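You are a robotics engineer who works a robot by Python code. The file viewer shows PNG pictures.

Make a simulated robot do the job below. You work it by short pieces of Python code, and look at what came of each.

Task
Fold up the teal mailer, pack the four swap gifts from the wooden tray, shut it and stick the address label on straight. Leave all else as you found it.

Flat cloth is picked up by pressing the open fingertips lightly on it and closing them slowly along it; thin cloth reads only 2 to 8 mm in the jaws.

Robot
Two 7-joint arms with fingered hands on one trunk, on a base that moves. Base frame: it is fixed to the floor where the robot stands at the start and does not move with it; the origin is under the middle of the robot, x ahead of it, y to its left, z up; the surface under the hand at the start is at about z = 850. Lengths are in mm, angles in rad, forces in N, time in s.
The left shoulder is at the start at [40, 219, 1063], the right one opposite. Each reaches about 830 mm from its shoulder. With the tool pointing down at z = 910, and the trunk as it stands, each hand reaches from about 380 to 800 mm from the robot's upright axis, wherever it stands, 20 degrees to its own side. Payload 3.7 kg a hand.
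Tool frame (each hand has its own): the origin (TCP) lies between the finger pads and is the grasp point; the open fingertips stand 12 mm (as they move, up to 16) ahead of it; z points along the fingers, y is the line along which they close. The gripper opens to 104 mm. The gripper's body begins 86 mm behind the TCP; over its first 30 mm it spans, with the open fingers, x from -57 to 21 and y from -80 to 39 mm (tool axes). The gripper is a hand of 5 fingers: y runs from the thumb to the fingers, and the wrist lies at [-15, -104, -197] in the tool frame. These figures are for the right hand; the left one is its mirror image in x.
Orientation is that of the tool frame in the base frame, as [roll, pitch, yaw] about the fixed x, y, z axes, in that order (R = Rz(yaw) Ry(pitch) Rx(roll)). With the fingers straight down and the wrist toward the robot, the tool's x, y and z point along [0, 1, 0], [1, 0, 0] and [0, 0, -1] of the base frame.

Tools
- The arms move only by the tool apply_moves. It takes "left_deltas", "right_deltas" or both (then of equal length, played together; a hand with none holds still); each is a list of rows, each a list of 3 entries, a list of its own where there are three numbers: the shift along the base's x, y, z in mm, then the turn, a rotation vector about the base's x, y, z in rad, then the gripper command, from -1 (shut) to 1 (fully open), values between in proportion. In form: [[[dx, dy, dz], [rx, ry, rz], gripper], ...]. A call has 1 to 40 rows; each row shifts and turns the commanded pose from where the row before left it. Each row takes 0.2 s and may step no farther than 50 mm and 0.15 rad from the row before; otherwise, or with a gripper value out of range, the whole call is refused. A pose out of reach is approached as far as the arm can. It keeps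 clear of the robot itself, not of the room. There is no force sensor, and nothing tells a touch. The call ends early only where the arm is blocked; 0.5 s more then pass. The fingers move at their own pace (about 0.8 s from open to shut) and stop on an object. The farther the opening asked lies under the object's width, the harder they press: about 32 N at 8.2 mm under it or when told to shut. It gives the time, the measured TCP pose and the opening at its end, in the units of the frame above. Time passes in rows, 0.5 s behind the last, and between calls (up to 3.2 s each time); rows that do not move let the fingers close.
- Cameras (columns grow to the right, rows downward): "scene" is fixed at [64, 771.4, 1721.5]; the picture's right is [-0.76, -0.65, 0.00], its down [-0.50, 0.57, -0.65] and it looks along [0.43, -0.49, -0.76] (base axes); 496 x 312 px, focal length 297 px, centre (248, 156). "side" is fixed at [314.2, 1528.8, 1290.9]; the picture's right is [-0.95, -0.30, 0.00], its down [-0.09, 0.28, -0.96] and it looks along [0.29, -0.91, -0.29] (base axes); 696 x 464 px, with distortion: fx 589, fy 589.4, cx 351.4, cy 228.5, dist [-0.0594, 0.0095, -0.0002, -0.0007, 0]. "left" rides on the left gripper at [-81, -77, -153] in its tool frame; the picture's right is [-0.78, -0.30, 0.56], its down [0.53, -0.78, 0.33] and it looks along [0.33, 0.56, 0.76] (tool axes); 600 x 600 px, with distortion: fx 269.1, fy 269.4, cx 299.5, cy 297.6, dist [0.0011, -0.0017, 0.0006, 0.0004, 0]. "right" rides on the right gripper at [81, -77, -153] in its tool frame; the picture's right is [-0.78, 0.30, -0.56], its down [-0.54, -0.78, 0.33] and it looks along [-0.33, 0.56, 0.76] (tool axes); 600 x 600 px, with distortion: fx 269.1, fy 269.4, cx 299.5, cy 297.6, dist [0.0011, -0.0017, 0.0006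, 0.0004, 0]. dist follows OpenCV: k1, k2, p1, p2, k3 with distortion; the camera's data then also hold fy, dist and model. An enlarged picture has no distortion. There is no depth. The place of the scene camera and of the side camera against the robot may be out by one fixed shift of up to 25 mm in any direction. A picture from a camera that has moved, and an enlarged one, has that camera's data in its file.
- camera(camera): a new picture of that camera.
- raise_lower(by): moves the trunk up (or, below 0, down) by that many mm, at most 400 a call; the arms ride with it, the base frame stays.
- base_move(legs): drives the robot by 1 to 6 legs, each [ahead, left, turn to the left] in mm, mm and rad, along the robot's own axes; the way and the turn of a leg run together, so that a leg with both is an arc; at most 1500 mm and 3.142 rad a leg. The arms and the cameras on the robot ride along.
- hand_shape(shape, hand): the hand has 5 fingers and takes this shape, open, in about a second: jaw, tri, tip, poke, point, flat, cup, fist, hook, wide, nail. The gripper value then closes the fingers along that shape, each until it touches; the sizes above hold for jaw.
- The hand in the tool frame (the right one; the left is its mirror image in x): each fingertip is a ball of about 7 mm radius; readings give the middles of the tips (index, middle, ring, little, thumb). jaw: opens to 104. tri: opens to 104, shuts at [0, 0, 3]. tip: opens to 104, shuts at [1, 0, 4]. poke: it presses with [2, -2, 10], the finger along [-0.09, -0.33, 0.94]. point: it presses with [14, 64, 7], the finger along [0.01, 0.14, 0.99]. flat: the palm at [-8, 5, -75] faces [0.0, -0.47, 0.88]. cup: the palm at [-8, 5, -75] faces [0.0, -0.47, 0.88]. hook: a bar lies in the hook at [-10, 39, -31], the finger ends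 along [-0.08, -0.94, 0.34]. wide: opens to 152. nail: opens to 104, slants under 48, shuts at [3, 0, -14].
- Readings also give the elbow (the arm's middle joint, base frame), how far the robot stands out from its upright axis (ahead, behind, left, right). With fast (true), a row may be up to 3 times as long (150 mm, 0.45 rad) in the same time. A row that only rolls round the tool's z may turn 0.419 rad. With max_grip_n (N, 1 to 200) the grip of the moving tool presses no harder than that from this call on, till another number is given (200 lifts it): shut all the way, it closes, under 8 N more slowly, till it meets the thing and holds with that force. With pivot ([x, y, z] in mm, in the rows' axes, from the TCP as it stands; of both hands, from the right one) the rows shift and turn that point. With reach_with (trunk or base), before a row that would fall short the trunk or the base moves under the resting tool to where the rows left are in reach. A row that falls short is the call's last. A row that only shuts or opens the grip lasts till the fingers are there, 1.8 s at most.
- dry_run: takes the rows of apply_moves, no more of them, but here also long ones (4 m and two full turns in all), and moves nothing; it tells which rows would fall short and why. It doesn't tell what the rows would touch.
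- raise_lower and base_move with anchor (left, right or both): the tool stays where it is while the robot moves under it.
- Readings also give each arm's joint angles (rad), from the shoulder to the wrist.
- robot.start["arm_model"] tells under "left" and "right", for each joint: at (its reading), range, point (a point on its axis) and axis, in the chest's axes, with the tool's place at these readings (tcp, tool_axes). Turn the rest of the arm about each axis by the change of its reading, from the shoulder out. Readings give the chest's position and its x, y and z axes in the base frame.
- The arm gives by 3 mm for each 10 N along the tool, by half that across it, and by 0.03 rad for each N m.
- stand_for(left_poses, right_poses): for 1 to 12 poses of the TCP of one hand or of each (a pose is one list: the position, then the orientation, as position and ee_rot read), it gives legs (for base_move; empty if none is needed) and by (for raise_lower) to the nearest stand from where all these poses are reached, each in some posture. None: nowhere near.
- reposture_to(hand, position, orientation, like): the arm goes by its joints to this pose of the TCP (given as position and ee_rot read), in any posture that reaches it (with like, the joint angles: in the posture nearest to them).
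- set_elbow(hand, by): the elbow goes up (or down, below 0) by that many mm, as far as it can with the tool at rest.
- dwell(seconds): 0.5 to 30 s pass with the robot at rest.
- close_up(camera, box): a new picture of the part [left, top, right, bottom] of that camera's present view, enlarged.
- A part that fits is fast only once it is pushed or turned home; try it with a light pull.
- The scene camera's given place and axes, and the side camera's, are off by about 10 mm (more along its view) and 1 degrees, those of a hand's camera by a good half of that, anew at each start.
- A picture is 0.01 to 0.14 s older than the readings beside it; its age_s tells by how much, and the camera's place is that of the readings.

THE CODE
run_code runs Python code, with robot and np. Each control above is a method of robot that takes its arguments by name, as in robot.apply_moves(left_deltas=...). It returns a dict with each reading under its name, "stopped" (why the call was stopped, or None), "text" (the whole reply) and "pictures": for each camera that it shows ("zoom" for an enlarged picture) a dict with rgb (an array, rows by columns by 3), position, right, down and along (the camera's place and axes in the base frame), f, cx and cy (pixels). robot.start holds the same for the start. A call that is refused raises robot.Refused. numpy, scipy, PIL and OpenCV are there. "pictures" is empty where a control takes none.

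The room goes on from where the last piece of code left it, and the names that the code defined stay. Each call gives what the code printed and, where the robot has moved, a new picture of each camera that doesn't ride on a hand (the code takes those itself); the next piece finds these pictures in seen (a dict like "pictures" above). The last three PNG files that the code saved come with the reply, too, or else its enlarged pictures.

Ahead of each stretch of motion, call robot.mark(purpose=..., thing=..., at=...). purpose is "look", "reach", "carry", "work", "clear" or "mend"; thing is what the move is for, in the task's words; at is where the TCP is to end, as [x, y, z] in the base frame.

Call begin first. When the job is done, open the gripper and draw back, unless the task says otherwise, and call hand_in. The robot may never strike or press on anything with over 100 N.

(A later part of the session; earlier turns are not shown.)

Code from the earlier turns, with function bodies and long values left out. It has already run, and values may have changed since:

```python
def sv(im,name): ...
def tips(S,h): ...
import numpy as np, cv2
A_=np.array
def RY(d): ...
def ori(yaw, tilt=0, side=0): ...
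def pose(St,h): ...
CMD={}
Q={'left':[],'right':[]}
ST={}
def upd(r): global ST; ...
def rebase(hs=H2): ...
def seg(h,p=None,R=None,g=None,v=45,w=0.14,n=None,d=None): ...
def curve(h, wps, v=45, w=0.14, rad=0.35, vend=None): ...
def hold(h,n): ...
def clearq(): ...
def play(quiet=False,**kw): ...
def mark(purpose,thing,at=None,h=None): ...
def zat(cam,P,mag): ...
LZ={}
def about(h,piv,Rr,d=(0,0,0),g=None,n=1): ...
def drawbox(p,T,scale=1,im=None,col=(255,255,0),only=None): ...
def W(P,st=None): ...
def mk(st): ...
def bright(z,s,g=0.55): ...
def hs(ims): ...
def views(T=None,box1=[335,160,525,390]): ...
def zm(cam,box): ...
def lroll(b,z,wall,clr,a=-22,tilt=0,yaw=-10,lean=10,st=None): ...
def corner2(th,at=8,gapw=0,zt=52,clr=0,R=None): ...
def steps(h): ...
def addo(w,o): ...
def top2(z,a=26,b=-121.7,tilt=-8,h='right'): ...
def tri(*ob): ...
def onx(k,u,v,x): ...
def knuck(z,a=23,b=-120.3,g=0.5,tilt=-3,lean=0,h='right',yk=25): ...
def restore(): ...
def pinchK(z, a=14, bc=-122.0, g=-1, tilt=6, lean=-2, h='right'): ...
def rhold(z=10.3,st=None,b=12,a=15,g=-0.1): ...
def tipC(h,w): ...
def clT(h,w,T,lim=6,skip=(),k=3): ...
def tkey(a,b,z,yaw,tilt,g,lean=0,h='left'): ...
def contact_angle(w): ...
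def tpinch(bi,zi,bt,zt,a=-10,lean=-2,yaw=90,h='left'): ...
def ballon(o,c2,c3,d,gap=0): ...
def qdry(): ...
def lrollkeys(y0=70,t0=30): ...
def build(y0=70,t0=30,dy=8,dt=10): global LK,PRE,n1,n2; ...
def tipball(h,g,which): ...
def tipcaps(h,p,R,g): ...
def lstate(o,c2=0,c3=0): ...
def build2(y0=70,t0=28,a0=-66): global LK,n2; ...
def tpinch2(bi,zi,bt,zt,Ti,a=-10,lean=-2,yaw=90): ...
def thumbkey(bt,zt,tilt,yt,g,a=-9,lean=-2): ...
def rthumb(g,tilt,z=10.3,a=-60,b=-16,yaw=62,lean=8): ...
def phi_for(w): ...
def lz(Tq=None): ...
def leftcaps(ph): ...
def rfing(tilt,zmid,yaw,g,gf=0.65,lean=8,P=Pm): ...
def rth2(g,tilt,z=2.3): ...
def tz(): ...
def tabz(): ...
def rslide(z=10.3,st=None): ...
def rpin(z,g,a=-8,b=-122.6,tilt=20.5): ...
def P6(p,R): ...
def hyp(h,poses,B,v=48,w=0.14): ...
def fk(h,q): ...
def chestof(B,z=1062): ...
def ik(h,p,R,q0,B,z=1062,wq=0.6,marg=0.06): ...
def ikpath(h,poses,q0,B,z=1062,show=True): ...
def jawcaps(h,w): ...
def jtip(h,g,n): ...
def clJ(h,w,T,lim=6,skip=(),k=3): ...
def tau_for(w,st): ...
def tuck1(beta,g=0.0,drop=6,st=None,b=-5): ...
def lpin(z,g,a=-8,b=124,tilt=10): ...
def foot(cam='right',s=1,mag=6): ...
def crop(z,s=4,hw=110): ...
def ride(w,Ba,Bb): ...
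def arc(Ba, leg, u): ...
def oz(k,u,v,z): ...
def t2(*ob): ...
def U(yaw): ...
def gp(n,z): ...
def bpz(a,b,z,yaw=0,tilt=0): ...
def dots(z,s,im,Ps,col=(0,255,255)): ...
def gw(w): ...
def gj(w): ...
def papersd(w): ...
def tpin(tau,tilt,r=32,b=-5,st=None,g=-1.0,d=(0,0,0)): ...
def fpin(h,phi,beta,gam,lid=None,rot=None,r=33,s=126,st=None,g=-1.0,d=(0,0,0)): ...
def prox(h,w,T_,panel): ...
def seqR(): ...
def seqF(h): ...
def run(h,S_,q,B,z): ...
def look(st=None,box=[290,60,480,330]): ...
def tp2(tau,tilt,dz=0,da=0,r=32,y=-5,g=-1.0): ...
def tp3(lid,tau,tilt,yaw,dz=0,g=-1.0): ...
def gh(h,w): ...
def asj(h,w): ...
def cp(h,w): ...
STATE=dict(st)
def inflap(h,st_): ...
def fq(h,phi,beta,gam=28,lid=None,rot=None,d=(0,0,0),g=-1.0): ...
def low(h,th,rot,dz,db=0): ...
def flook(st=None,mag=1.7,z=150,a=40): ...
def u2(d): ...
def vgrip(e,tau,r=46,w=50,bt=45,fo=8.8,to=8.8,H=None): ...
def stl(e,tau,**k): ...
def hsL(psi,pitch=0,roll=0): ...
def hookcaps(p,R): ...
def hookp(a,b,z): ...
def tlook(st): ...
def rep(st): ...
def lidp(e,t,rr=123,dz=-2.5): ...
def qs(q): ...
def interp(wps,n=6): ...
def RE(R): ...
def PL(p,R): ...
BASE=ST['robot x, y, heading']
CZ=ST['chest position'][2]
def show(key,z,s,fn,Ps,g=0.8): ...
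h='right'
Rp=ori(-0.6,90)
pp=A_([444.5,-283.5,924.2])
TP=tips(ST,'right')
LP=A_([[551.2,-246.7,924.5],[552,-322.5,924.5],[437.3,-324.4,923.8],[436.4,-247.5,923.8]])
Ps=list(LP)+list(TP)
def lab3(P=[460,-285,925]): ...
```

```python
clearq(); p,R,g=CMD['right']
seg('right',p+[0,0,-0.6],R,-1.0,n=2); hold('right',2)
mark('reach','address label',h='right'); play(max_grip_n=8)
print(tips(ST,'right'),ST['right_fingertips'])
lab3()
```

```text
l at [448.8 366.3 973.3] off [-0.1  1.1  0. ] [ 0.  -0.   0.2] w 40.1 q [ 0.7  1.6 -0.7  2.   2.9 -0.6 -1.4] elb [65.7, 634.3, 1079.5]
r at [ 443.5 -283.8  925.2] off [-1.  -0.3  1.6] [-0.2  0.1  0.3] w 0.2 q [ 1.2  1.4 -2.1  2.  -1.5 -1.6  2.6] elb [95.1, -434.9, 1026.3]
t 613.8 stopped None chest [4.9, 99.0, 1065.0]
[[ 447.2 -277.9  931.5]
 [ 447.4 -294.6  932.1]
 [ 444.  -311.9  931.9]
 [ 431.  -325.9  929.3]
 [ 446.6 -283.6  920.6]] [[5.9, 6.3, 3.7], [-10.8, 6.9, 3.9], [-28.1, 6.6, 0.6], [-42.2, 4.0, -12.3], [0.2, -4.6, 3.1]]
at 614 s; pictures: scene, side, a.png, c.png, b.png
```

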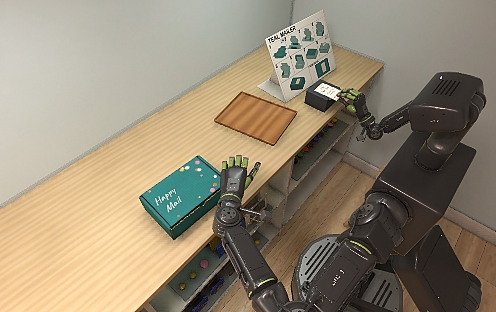

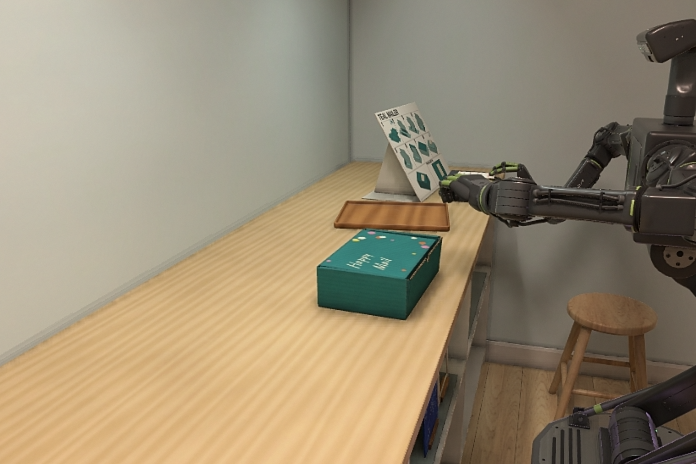

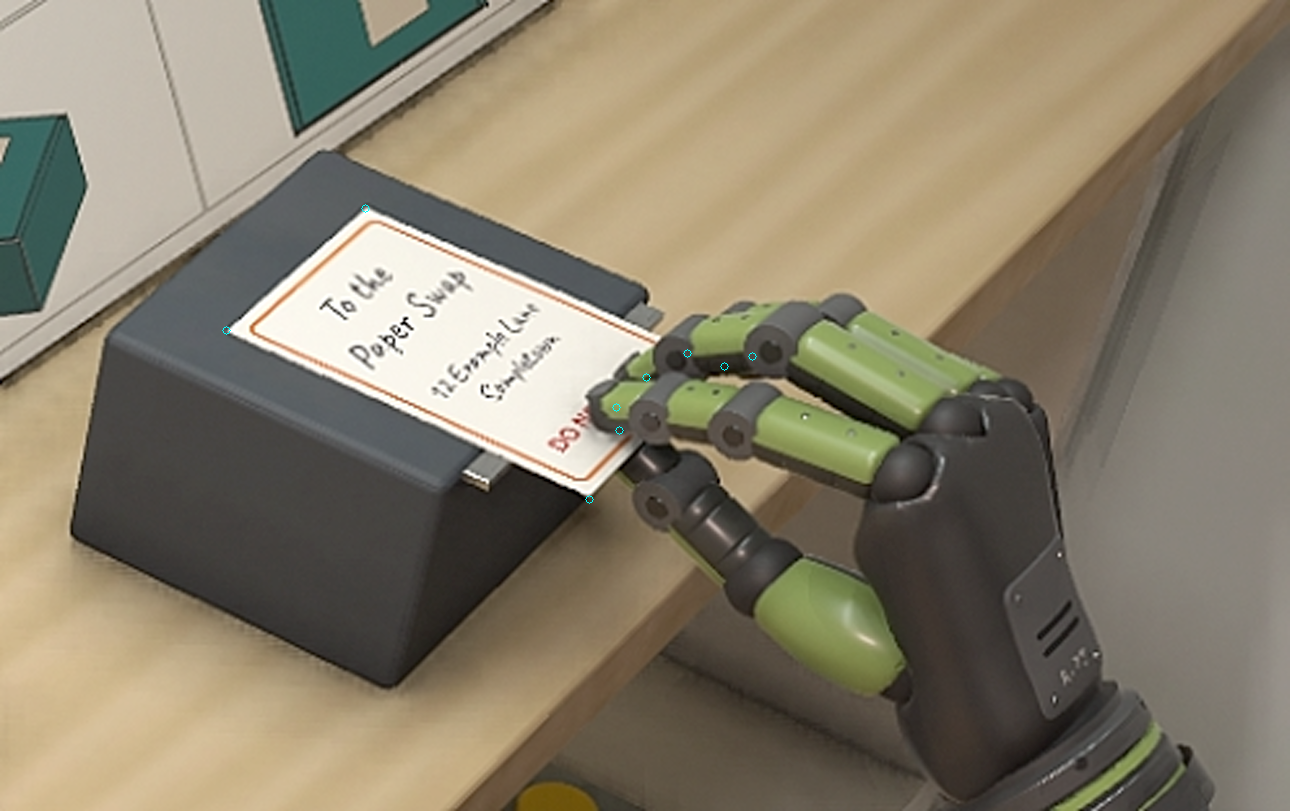

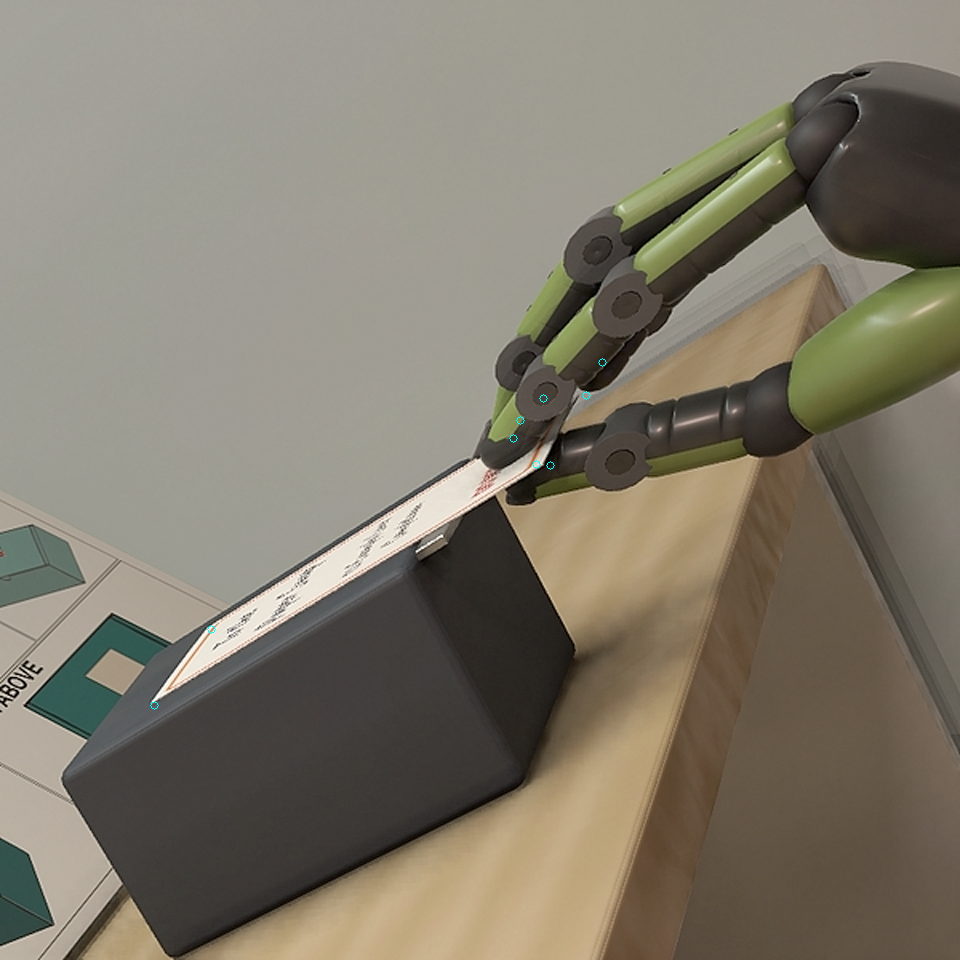

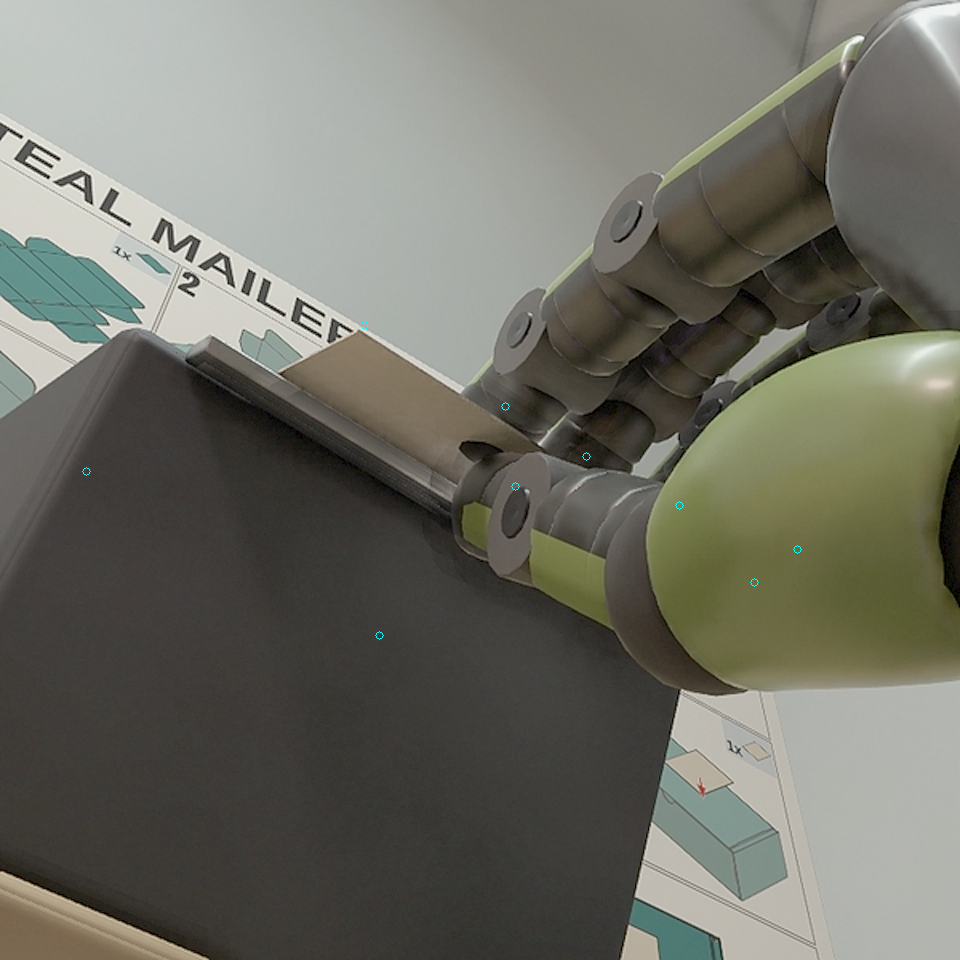

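```python
clearq(); PIV=A_([551,-284,924.5])
about('right',PIV,RY(7),d=(-1,0,0),n=4)
print(steps('right'))
mark('carry','address label',h='right'); play()
print(tips(ST,'right'),ST['right_fingertips'])
lab3([475,-285,930])
```

```text
(np.float64(3.260739224536254), np.float64(0.030543261909900782))
l at [449.1 366.  973.2] off [ 0.2  0.8 -0.1] [ 0.  -0.   0.2] w 40.1 q [ 0.7  1.6 -0.7  2.   2.9 -0.6 -1.4] elb [65.7, 634.3, 1079.5]
r at [ 445.5 -282.   937.2] off [1.3 1.5 0.6] [-0.3  0.1 -0.1] w 0.2 q [ 1.2  1.5 -2.1  2.1 -1.4 -1.4  2.5] elb [60.4, -436.8, 1046.0]
t 615.0 stopped None chest [5.2, 98.7, 1065.0]
[[ 450.  -276.1  943. ]
 [ 450.1 -292.8  943.6]
 [ 445.6 -310.   941. ]
 [ 433.3 -324.   943. ]
 [ 448.6 -283.5  932.5]] [[5.9, 6.3, 3.7], [-10.8, 6.9, 3.9], [-28.0, 3.6, 0.0], [-42.2, 4.0, -12.3], [-1.4, -4.3, 3.7]]
at 615 s; pictures: scene, side, a.png, c.png, b.png
```

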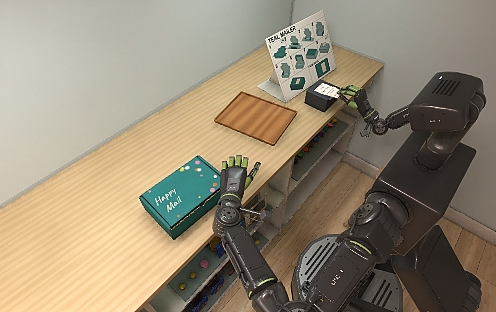

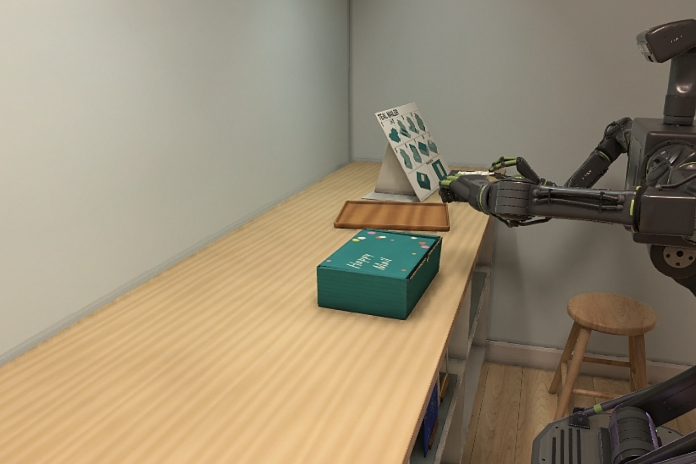

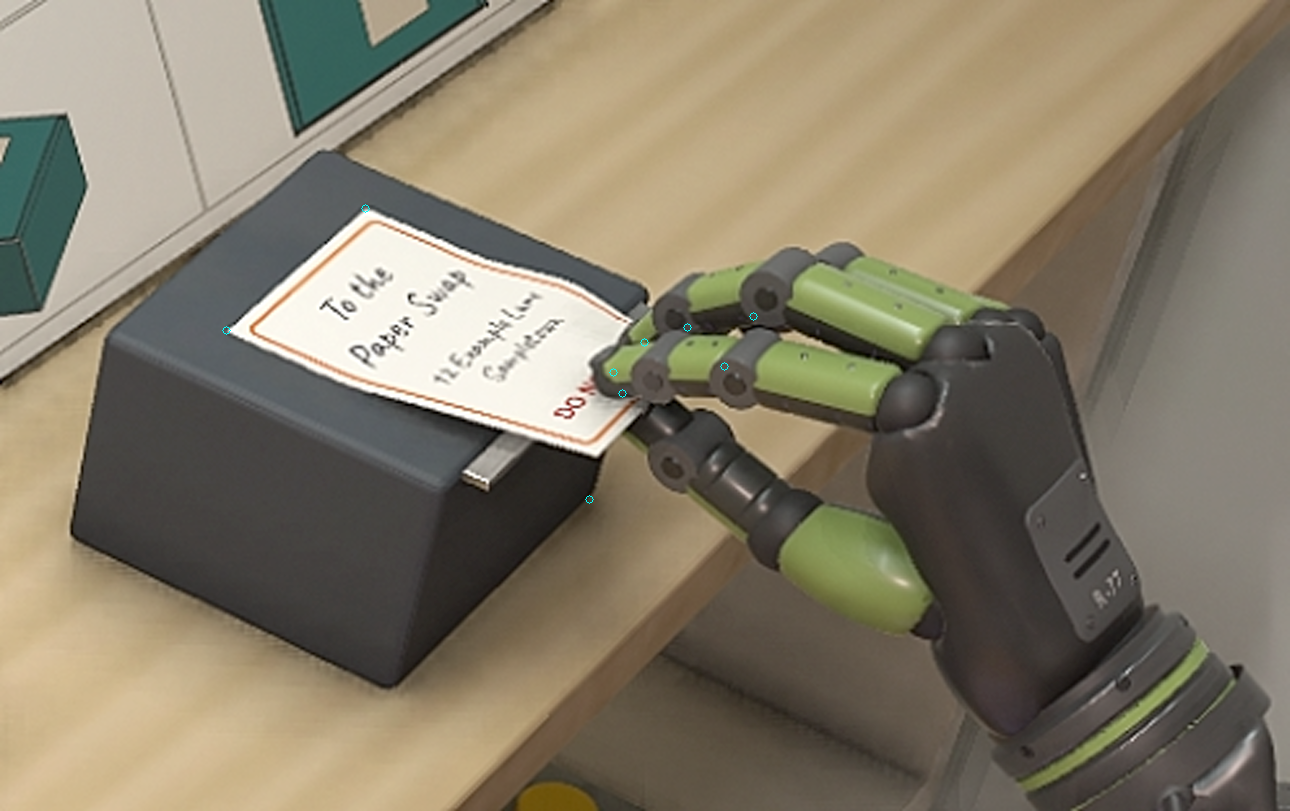

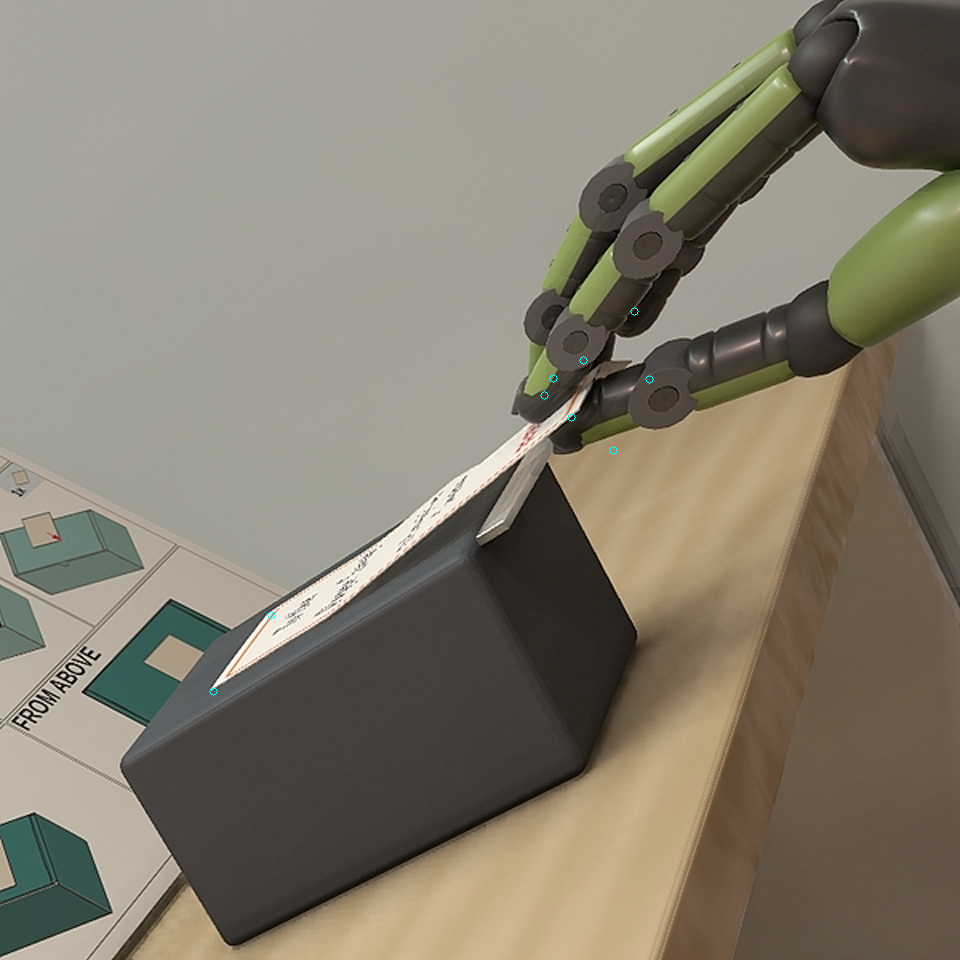

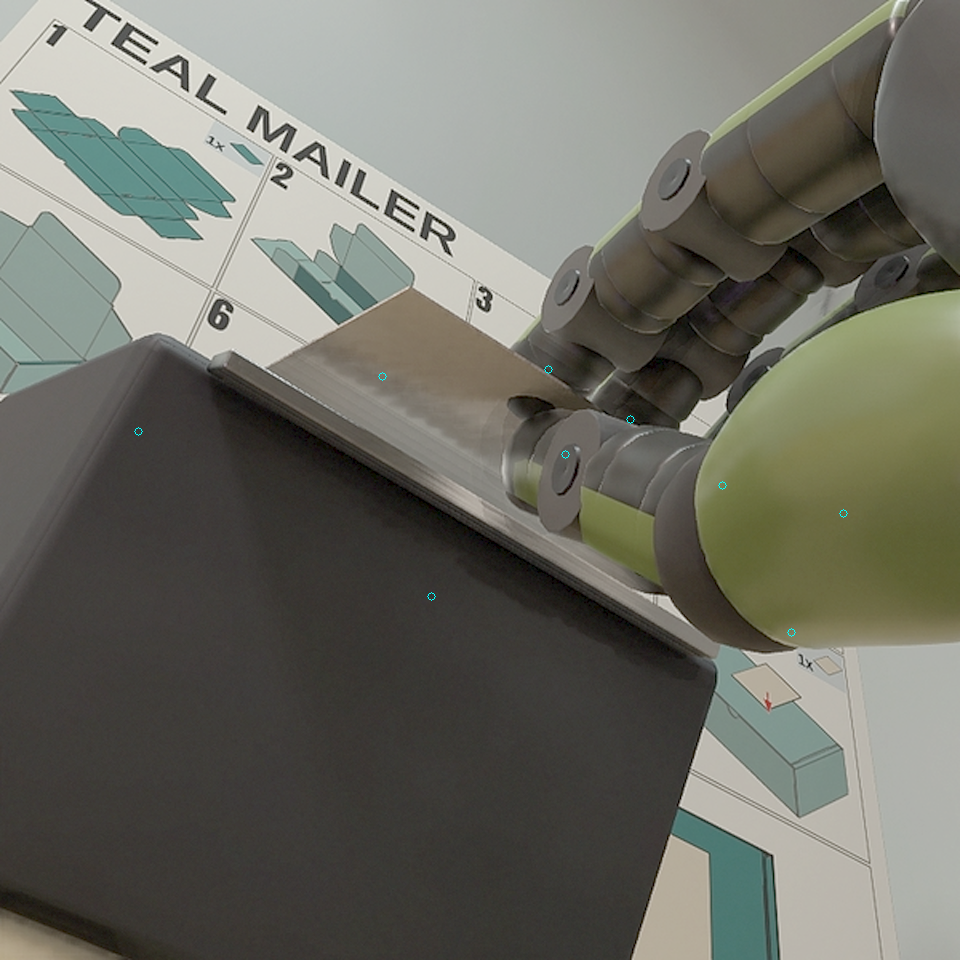

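```python
clearq()
about('right',PIV,RY(13),d=(-3,0,3),n=5)
print(steps('right'),qdry())
mark('carry','address label',h='right'); play()
print(tips(ST,'right'),ST['right_fingertips'])
lab3([485,-285,940])
```

```text
(np.float64(5.433356337485118), np.float64(0.045378560551852645)) every row is in reach
l at [448.5 366.3 973.4] off [-0.4  1.1  0.1] [ 0.  -0.   0.2] w 40.1 q [ 0.7  1.6 -0.7  2.   2.9 -0.6 -1.4] elb [65.7, 634.3, 1079.5]
r at [ 445.4 -283.8  964.5] off [-1.2 -0.3  1.2] [-0.   0.2 -0.2] w 0.2 q [ 1.3  1.7 -1.9  2.3 -1.2 -1.   2.4] elb [2.9, -434.3, 1065.1]
t 616.5 stopped None chest [4.6, 99.0, 1065.0]
[[ 451.1 -278.   969.1]
 [ 451.3 -294.7  969.7]
 [ 445.9 -311.2  969.2]
 [ 434.7 -325.8  972.7]
 [ 446.2 -283.9  959.3]] [[5.9, 6.3, 3.7], [-10.8, 6.9, 3.9], [-27.4, 4.6, -0.8], [-42.2, 4.0, -12.3], [-0.1, -4.6, 2.5]]
at 616 s; pictures: scene, side, a.png, c.png, b.png
```

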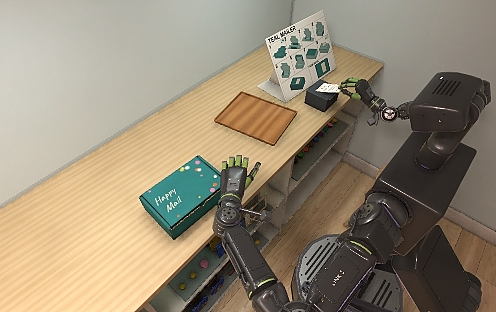

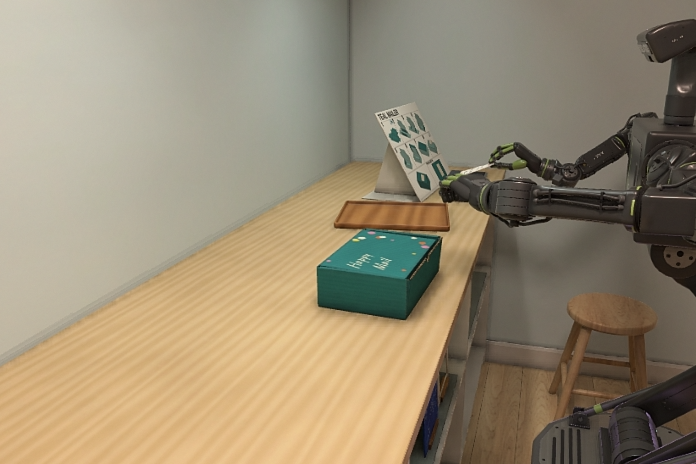

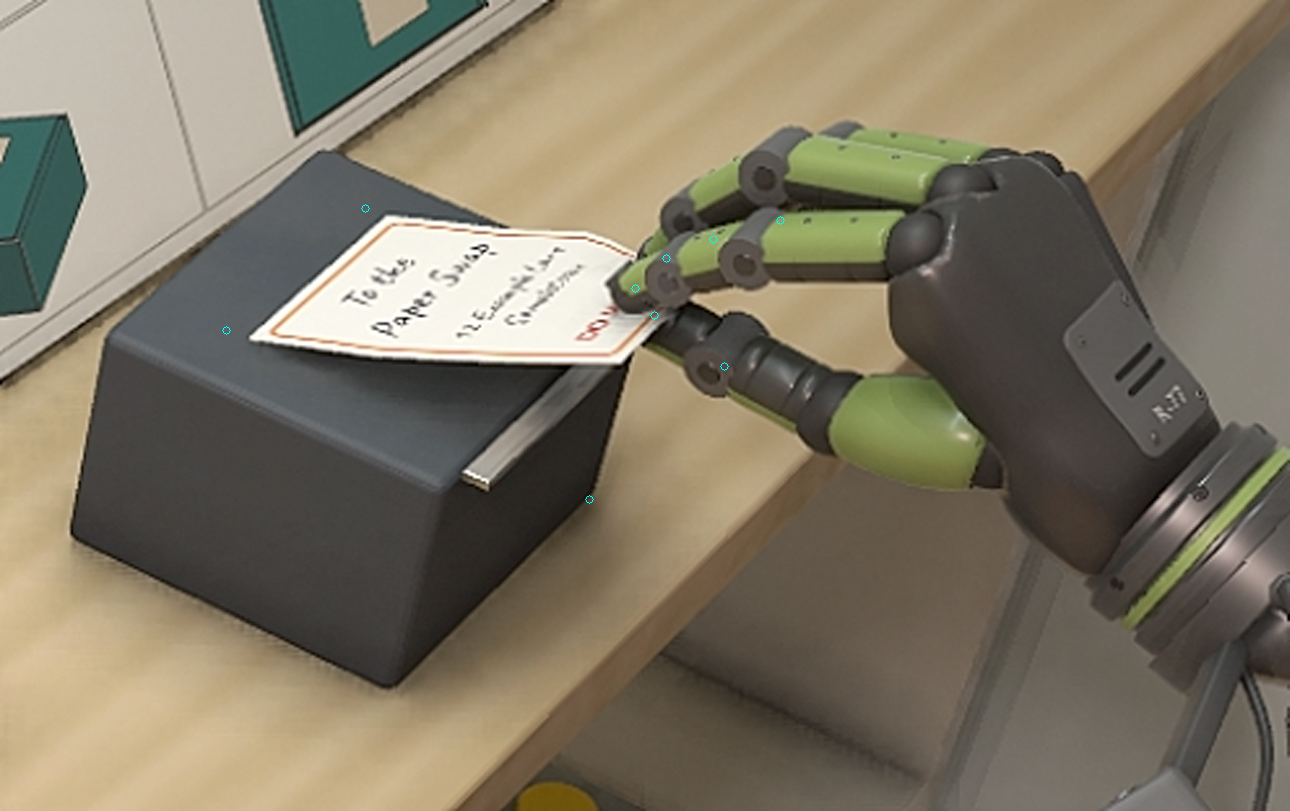

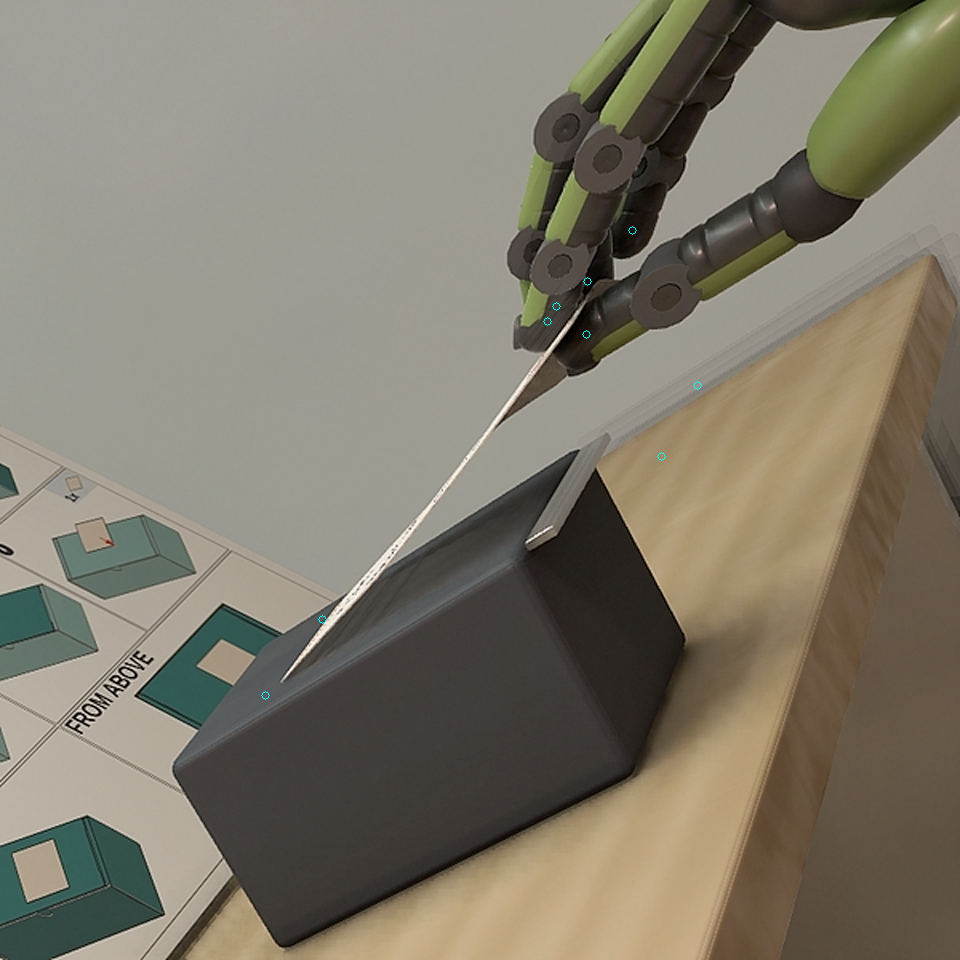

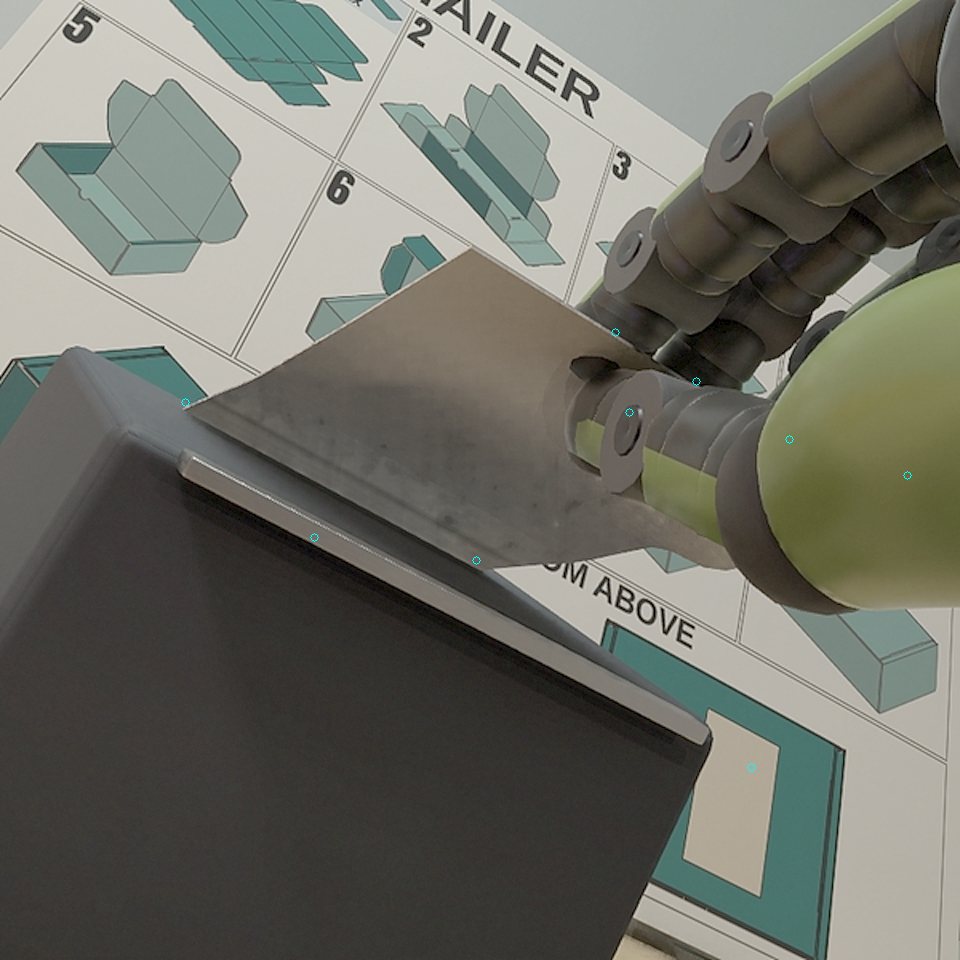

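```python
clearq(); h='right'; p,R,g=CMD[h]
wps=[(A_([462,-282,988.]),ori(-0.6,76),g),(A_([492,-250,1000.]),ori(-0.6,84),g),(A_([520,-150,1002.]),ori(-1,87),g),(A_([522,-40,1004.]),ori(-2,86),g),(A_([522,60,1008.]),ori(-3,82),g)]
curve(h,wps,v=32,w=0.07,vend=12)
print(len(Q[h]),steps(h),qdry())
q=A_(ST['right_joint angles'])
for w_ in Q[h]:
    q,er=ik('right',w_[0],w_[1],q,BASE,CZ); print(w_[0].round(),qs(q),round(er))
```

```text
14 (np.float64(31.596167141171488), np.float64(0.06911661450114213)) every row is in reach
[ 457. -283.  980.] [ 1.19  1.66 -1.75  2.26 -1.19 -1.03  2.44] 0
[ 469. -274.  991.] [ 1.1   1.6  -1.64  2.23 -1.21 -1.1   2.43] 0
[ 484. -258.  997.] [ 1.01  1.5  -1.55  2.19 -1.23 -1.16  2.39] 0
[ 497. -231. 1000.] [ 0.94  1.39 -1.46  2.17 -1.22 -1.2   2.3 ] 0
[ 506. -201. 1001.] [ 0.88  1.29 -1.38  2.18 -1.21 -1.22  2.18] 0
[ 514. -170. 1002.] [ 0.83  1.18 -1.3   2.17 -1.2  -1.22  2.07] 0
[ 519. -139. 1002.] [ 0.78  1.06 -1.24  2.17 -1.2  -1.22  1.96] 0
[ 521. -108. 1003.] [ 0.75  0.95 -1.19  2.17 -1.19 -1.22  1.83] 0
[ 521.  -76. 1003.] [ 0.72  0.83 -1.16  2.16 -1.19 -1.21  1.72] 0
[ 522.  -45. 1004.] [ 0.69  0.71 -1.13  2.15 -1.19 -1.2   1.6 ] 0
[ 522.  -13. 1005.] [ 0.67  0.59 -1.1   2.13 -1.19 -1.2   1.49] 0
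[ 522.   19. 1006.] [ 0.65  0.46 -1.09  2.1  -1.19 -1.19  1.39] 0
[ 522.   45. 1007.] [ 0.64  0.35 -1.07  2.07 -1.19 -1.18  1.31] 0
[ 522.   60. 1008.] [ 0.62  0.29 -1.06  2.04 -1.2  -1.17  1.27] 0
at 616 s; pictures: scene, side
```

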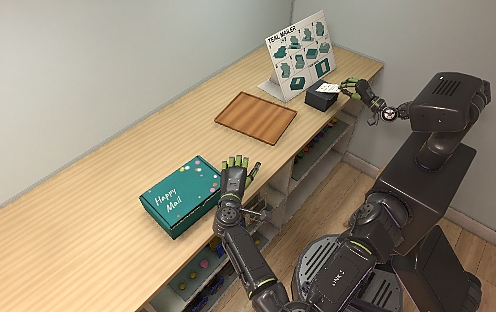

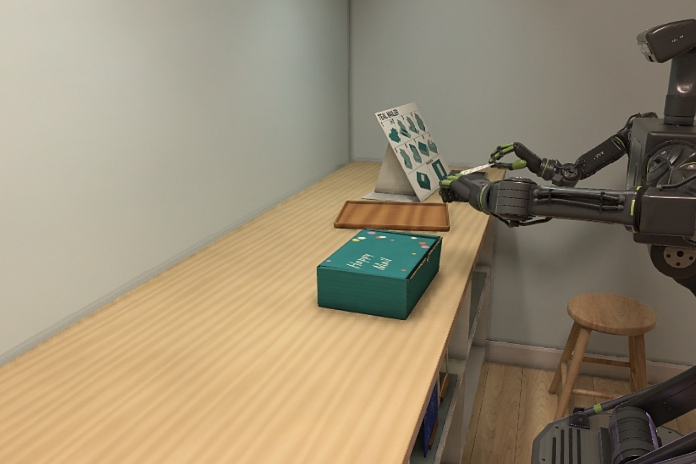

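```python
clearq(); wps[0]=(A_([448,-283,992.]),ori(-0.6,77),g)
curve(h,wps,v=32,w=0.07,vend=12); d=qdry(); print(len(Q[h]),steps(h),d)
if 'every' in d:
    mark('carry','address label',h='right'); play()
    P=A_(ST['right_position'])+[50,0,-15]; Ps=list(tips(ST,'right'))
    show('A',zat('scene',P,5.5),2.6,'a.png',Ps); show('C',zat('left',P,2.6),1.6,'c.png',Ps); show('R',zat('right',P,2.6),1.6,'b.png',Ps,0.55)
    print(ST['right_fingertips'])
```

```text
14 (np.float64(31.828322349410282), np.float64(0.0696244551393343)) every row is in reach
l at [449.9 367.1 972. ] off [ 1.   1.9 -1.3] [-0.  -0.   0.1] w 40.1 q [ 0.7  1.6 -0.7  2.   2.9 -0.6 -1.4] elb [63.4, 634.8, 1081.4]
r at [ 522.    60.7 1008.4] off [0.  0.7 0.4] [-0.3  0.1  0.1] w 0.2 q [ 1.3  0.4 -1.7  2.1 -0.9 -1.7  1.6] elb [319.7, -237.7, 971.7]
t 620.4 stopped None chest [4.9, 101.1, 1063.2]
[[5.9, 6.3, 3.7], [-10.8, 6.9, 3.9], [-27.4, 4.6, -0.8], [-42.2, 4.0, -12.3], [0.1, -5.2, 3.0]]
at 620 s; pictures: scene, side, a.png, c.png, b.png
```

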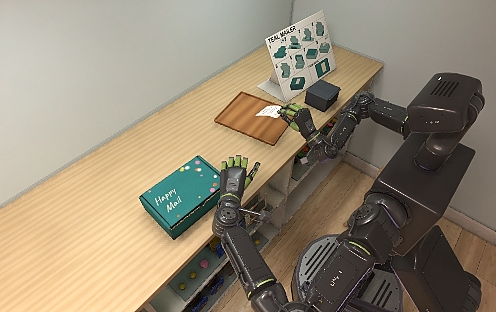

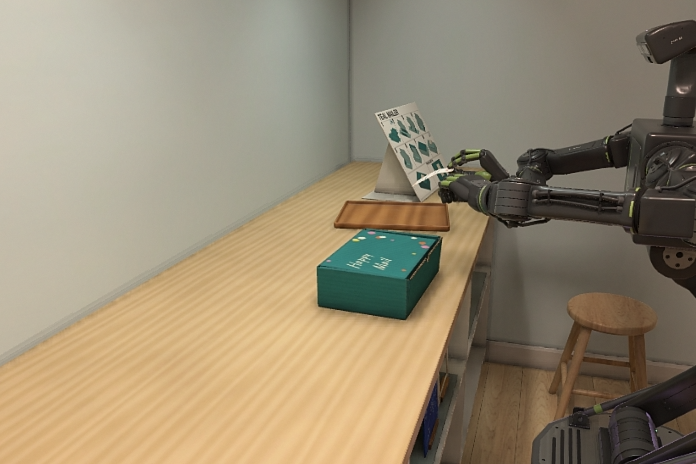

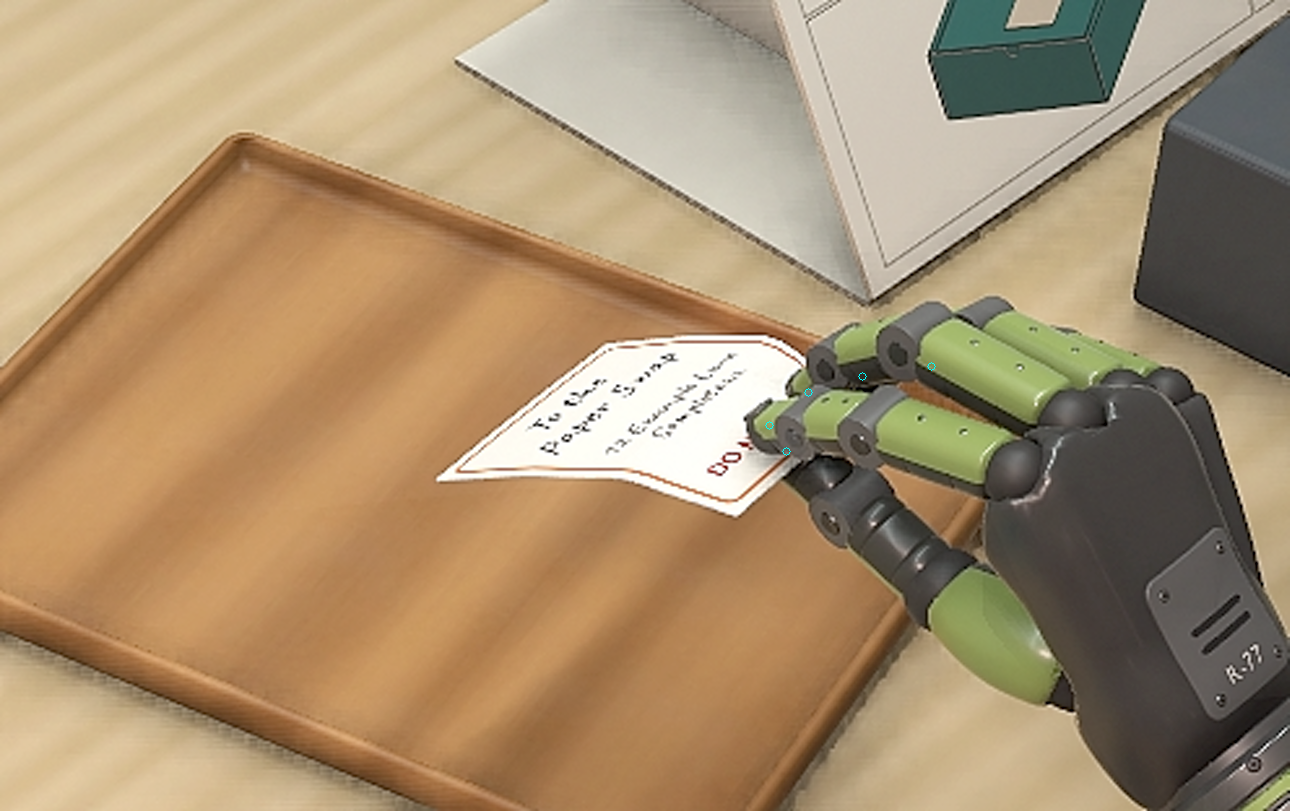

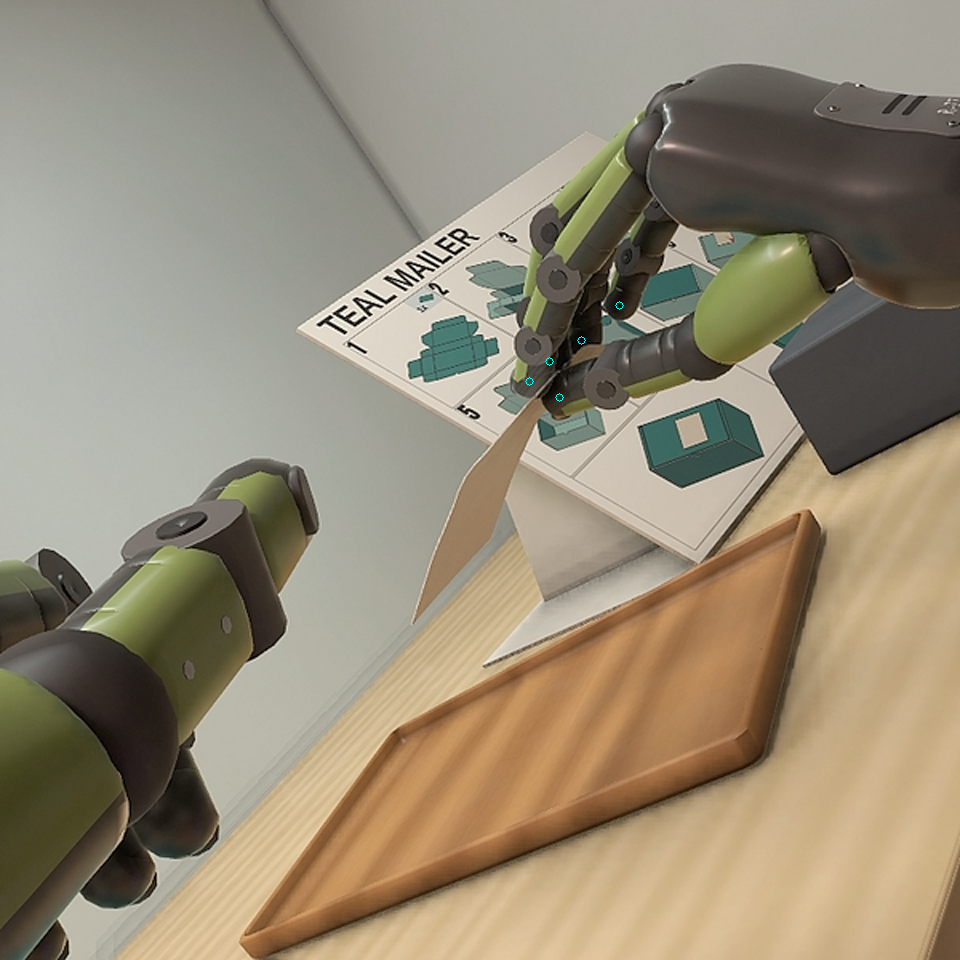

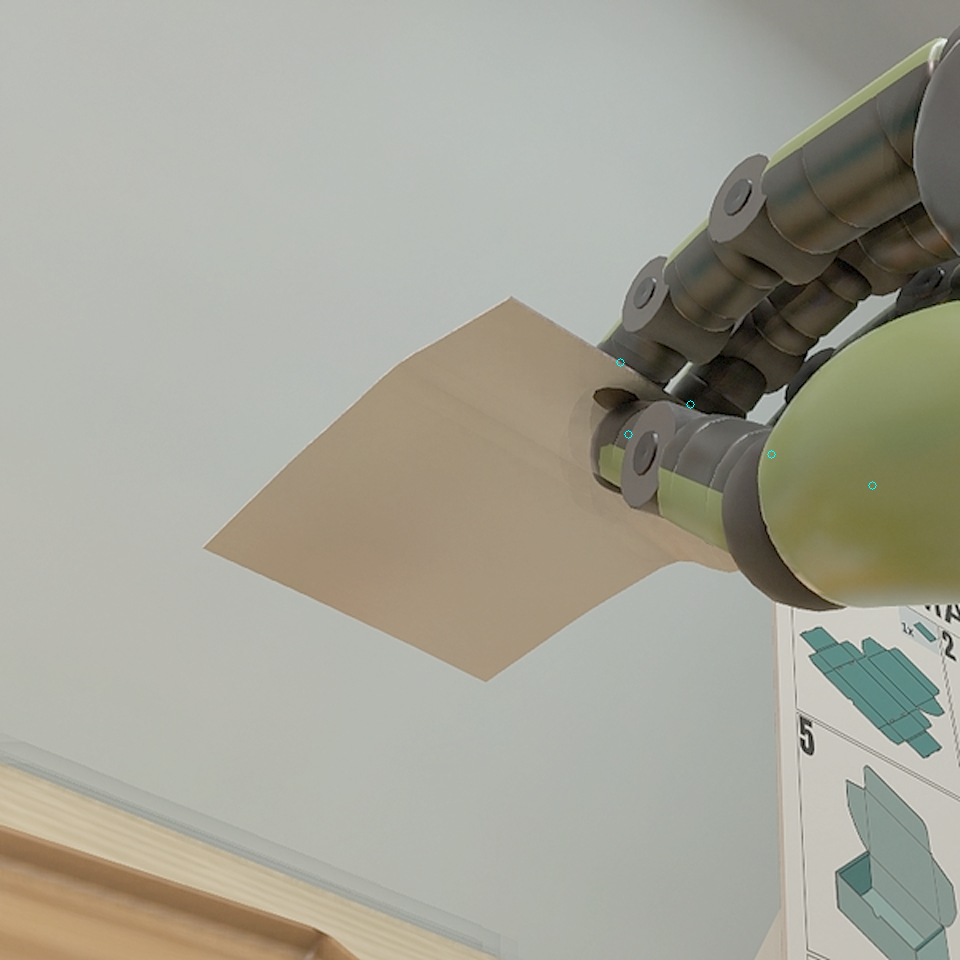

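```python
pts={'FL':t2(('A',436,481),('C',413,625),('R',203,548)),'FR':t2(('A',608,344),('R',486,682)),'NL':t2(('A',737,518),('R',511,296)),'KL':t2(('A',625,479),('C',458,492),('R',400,363)),'KR':t2(('A',765,336),('R',680,561))}
pR,RR=pose(ST,'right')
for k,(P,e) in pts.items(): print(k,P,e,'rel',P-pR,'tool',(P-pR)@RR)
d=pts['FL'][0]-pts['FR'][0]; print(np.linalg.norm(d),'edge yaw',np.degrees(np.arctan2(-d[0],d[1])),'roll',np.degrees(np.arcsin(d[2]/np.linalg.norm(d))))
d=pts['FL'][0]-pts['NL'][0]; print(np.linalg.norm(d),np.degrees(np.arctan2(d[1],d[0])))
LTOOL={k:(P-pR)@RR for k,(P,e) in pts.items()}
```

```text
FL [616.8  93.  961.2] 0.9 rel [ 94.8  32.3 -47.2] tool [ 37.4 -33.4  98.7]
FR [616.1  16.9 962.3] 0.2 rel [ 94.1 -43.8 -46.1] tool [-38.7 -32.3 101.8]
NL [ 514.8   95.4 1008.2] 0.1 rel [-7.2 34.7 -0.2] tool [34.3 -1.3 -8.9]
KL [554.4  94.8 999.2] 3.4 rel [32.4 34.1 -9.2] tool [35.8 -4.6 31.6]
KR [560.4  17.9 996.7] 1.7 rel [ 38.4 -42.8 -11.7] tool [-40.7  -6.1  41.8]
76.1111686942199 edge yaw -0.5270159599341514 roll -0.8280985935829757
112.33325420373079 -1.3478872801986017
at 620 s; pictures: none, as the robot has not moved
```

```python
robot.mark(purpose='carry',thing='address label',at=[528,470,1008])
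r=robot.base_move(legs=[[-3,410,0]]); upd(r); rebase(); BASE=ST['robot x, y, heading']; CZ=ST['chest position'][2]
print(r['stopped'],BASE,ST['right_position'],ST['right_ee_rot'],ST['left_position'])
def labpts():
    pR,RR=pose(ST,'right'); return [pR+RR@v for v in LTOOL.values()]
def lab4(Ps=None,wire=False,magl=2.4):
    Ps=labpts() if Ps is None else Ps
    zs=zm('scene',[130,150,240,245]); z1=zm('side',[305,190,455,325]); zl=zat('left',W([10,-10,95]),magl); zr=zat('right',W([20,-20,95]),2.2)
    ims=[]
    for k,z,s in (('s',zs,3.0),('z1',z1,2.0),('l',zl,1.5),('r',zr,1.5)):
        LZ[k]=(z,s); im=bright(z,s,0.75)
        if wire: im=drawbox(z,mk(STATE),s,im)
        ims.append(dots(z,s,im,Ps) if len(Ps) else im)
    sv(ims[0],'c.png'); sv(ims[1],'a.png'); sv(hs(ims[2:]),'b.png')
lab4()
```

```text
None [10.3, 507.8, -0.021] [527.9, 468.3, 1007.3] [1.713, 0.004, 1.524] [454.0, 776.2, 973.4]
at 623 s; pictures: scene, side, c.png, a.png, b.png
```

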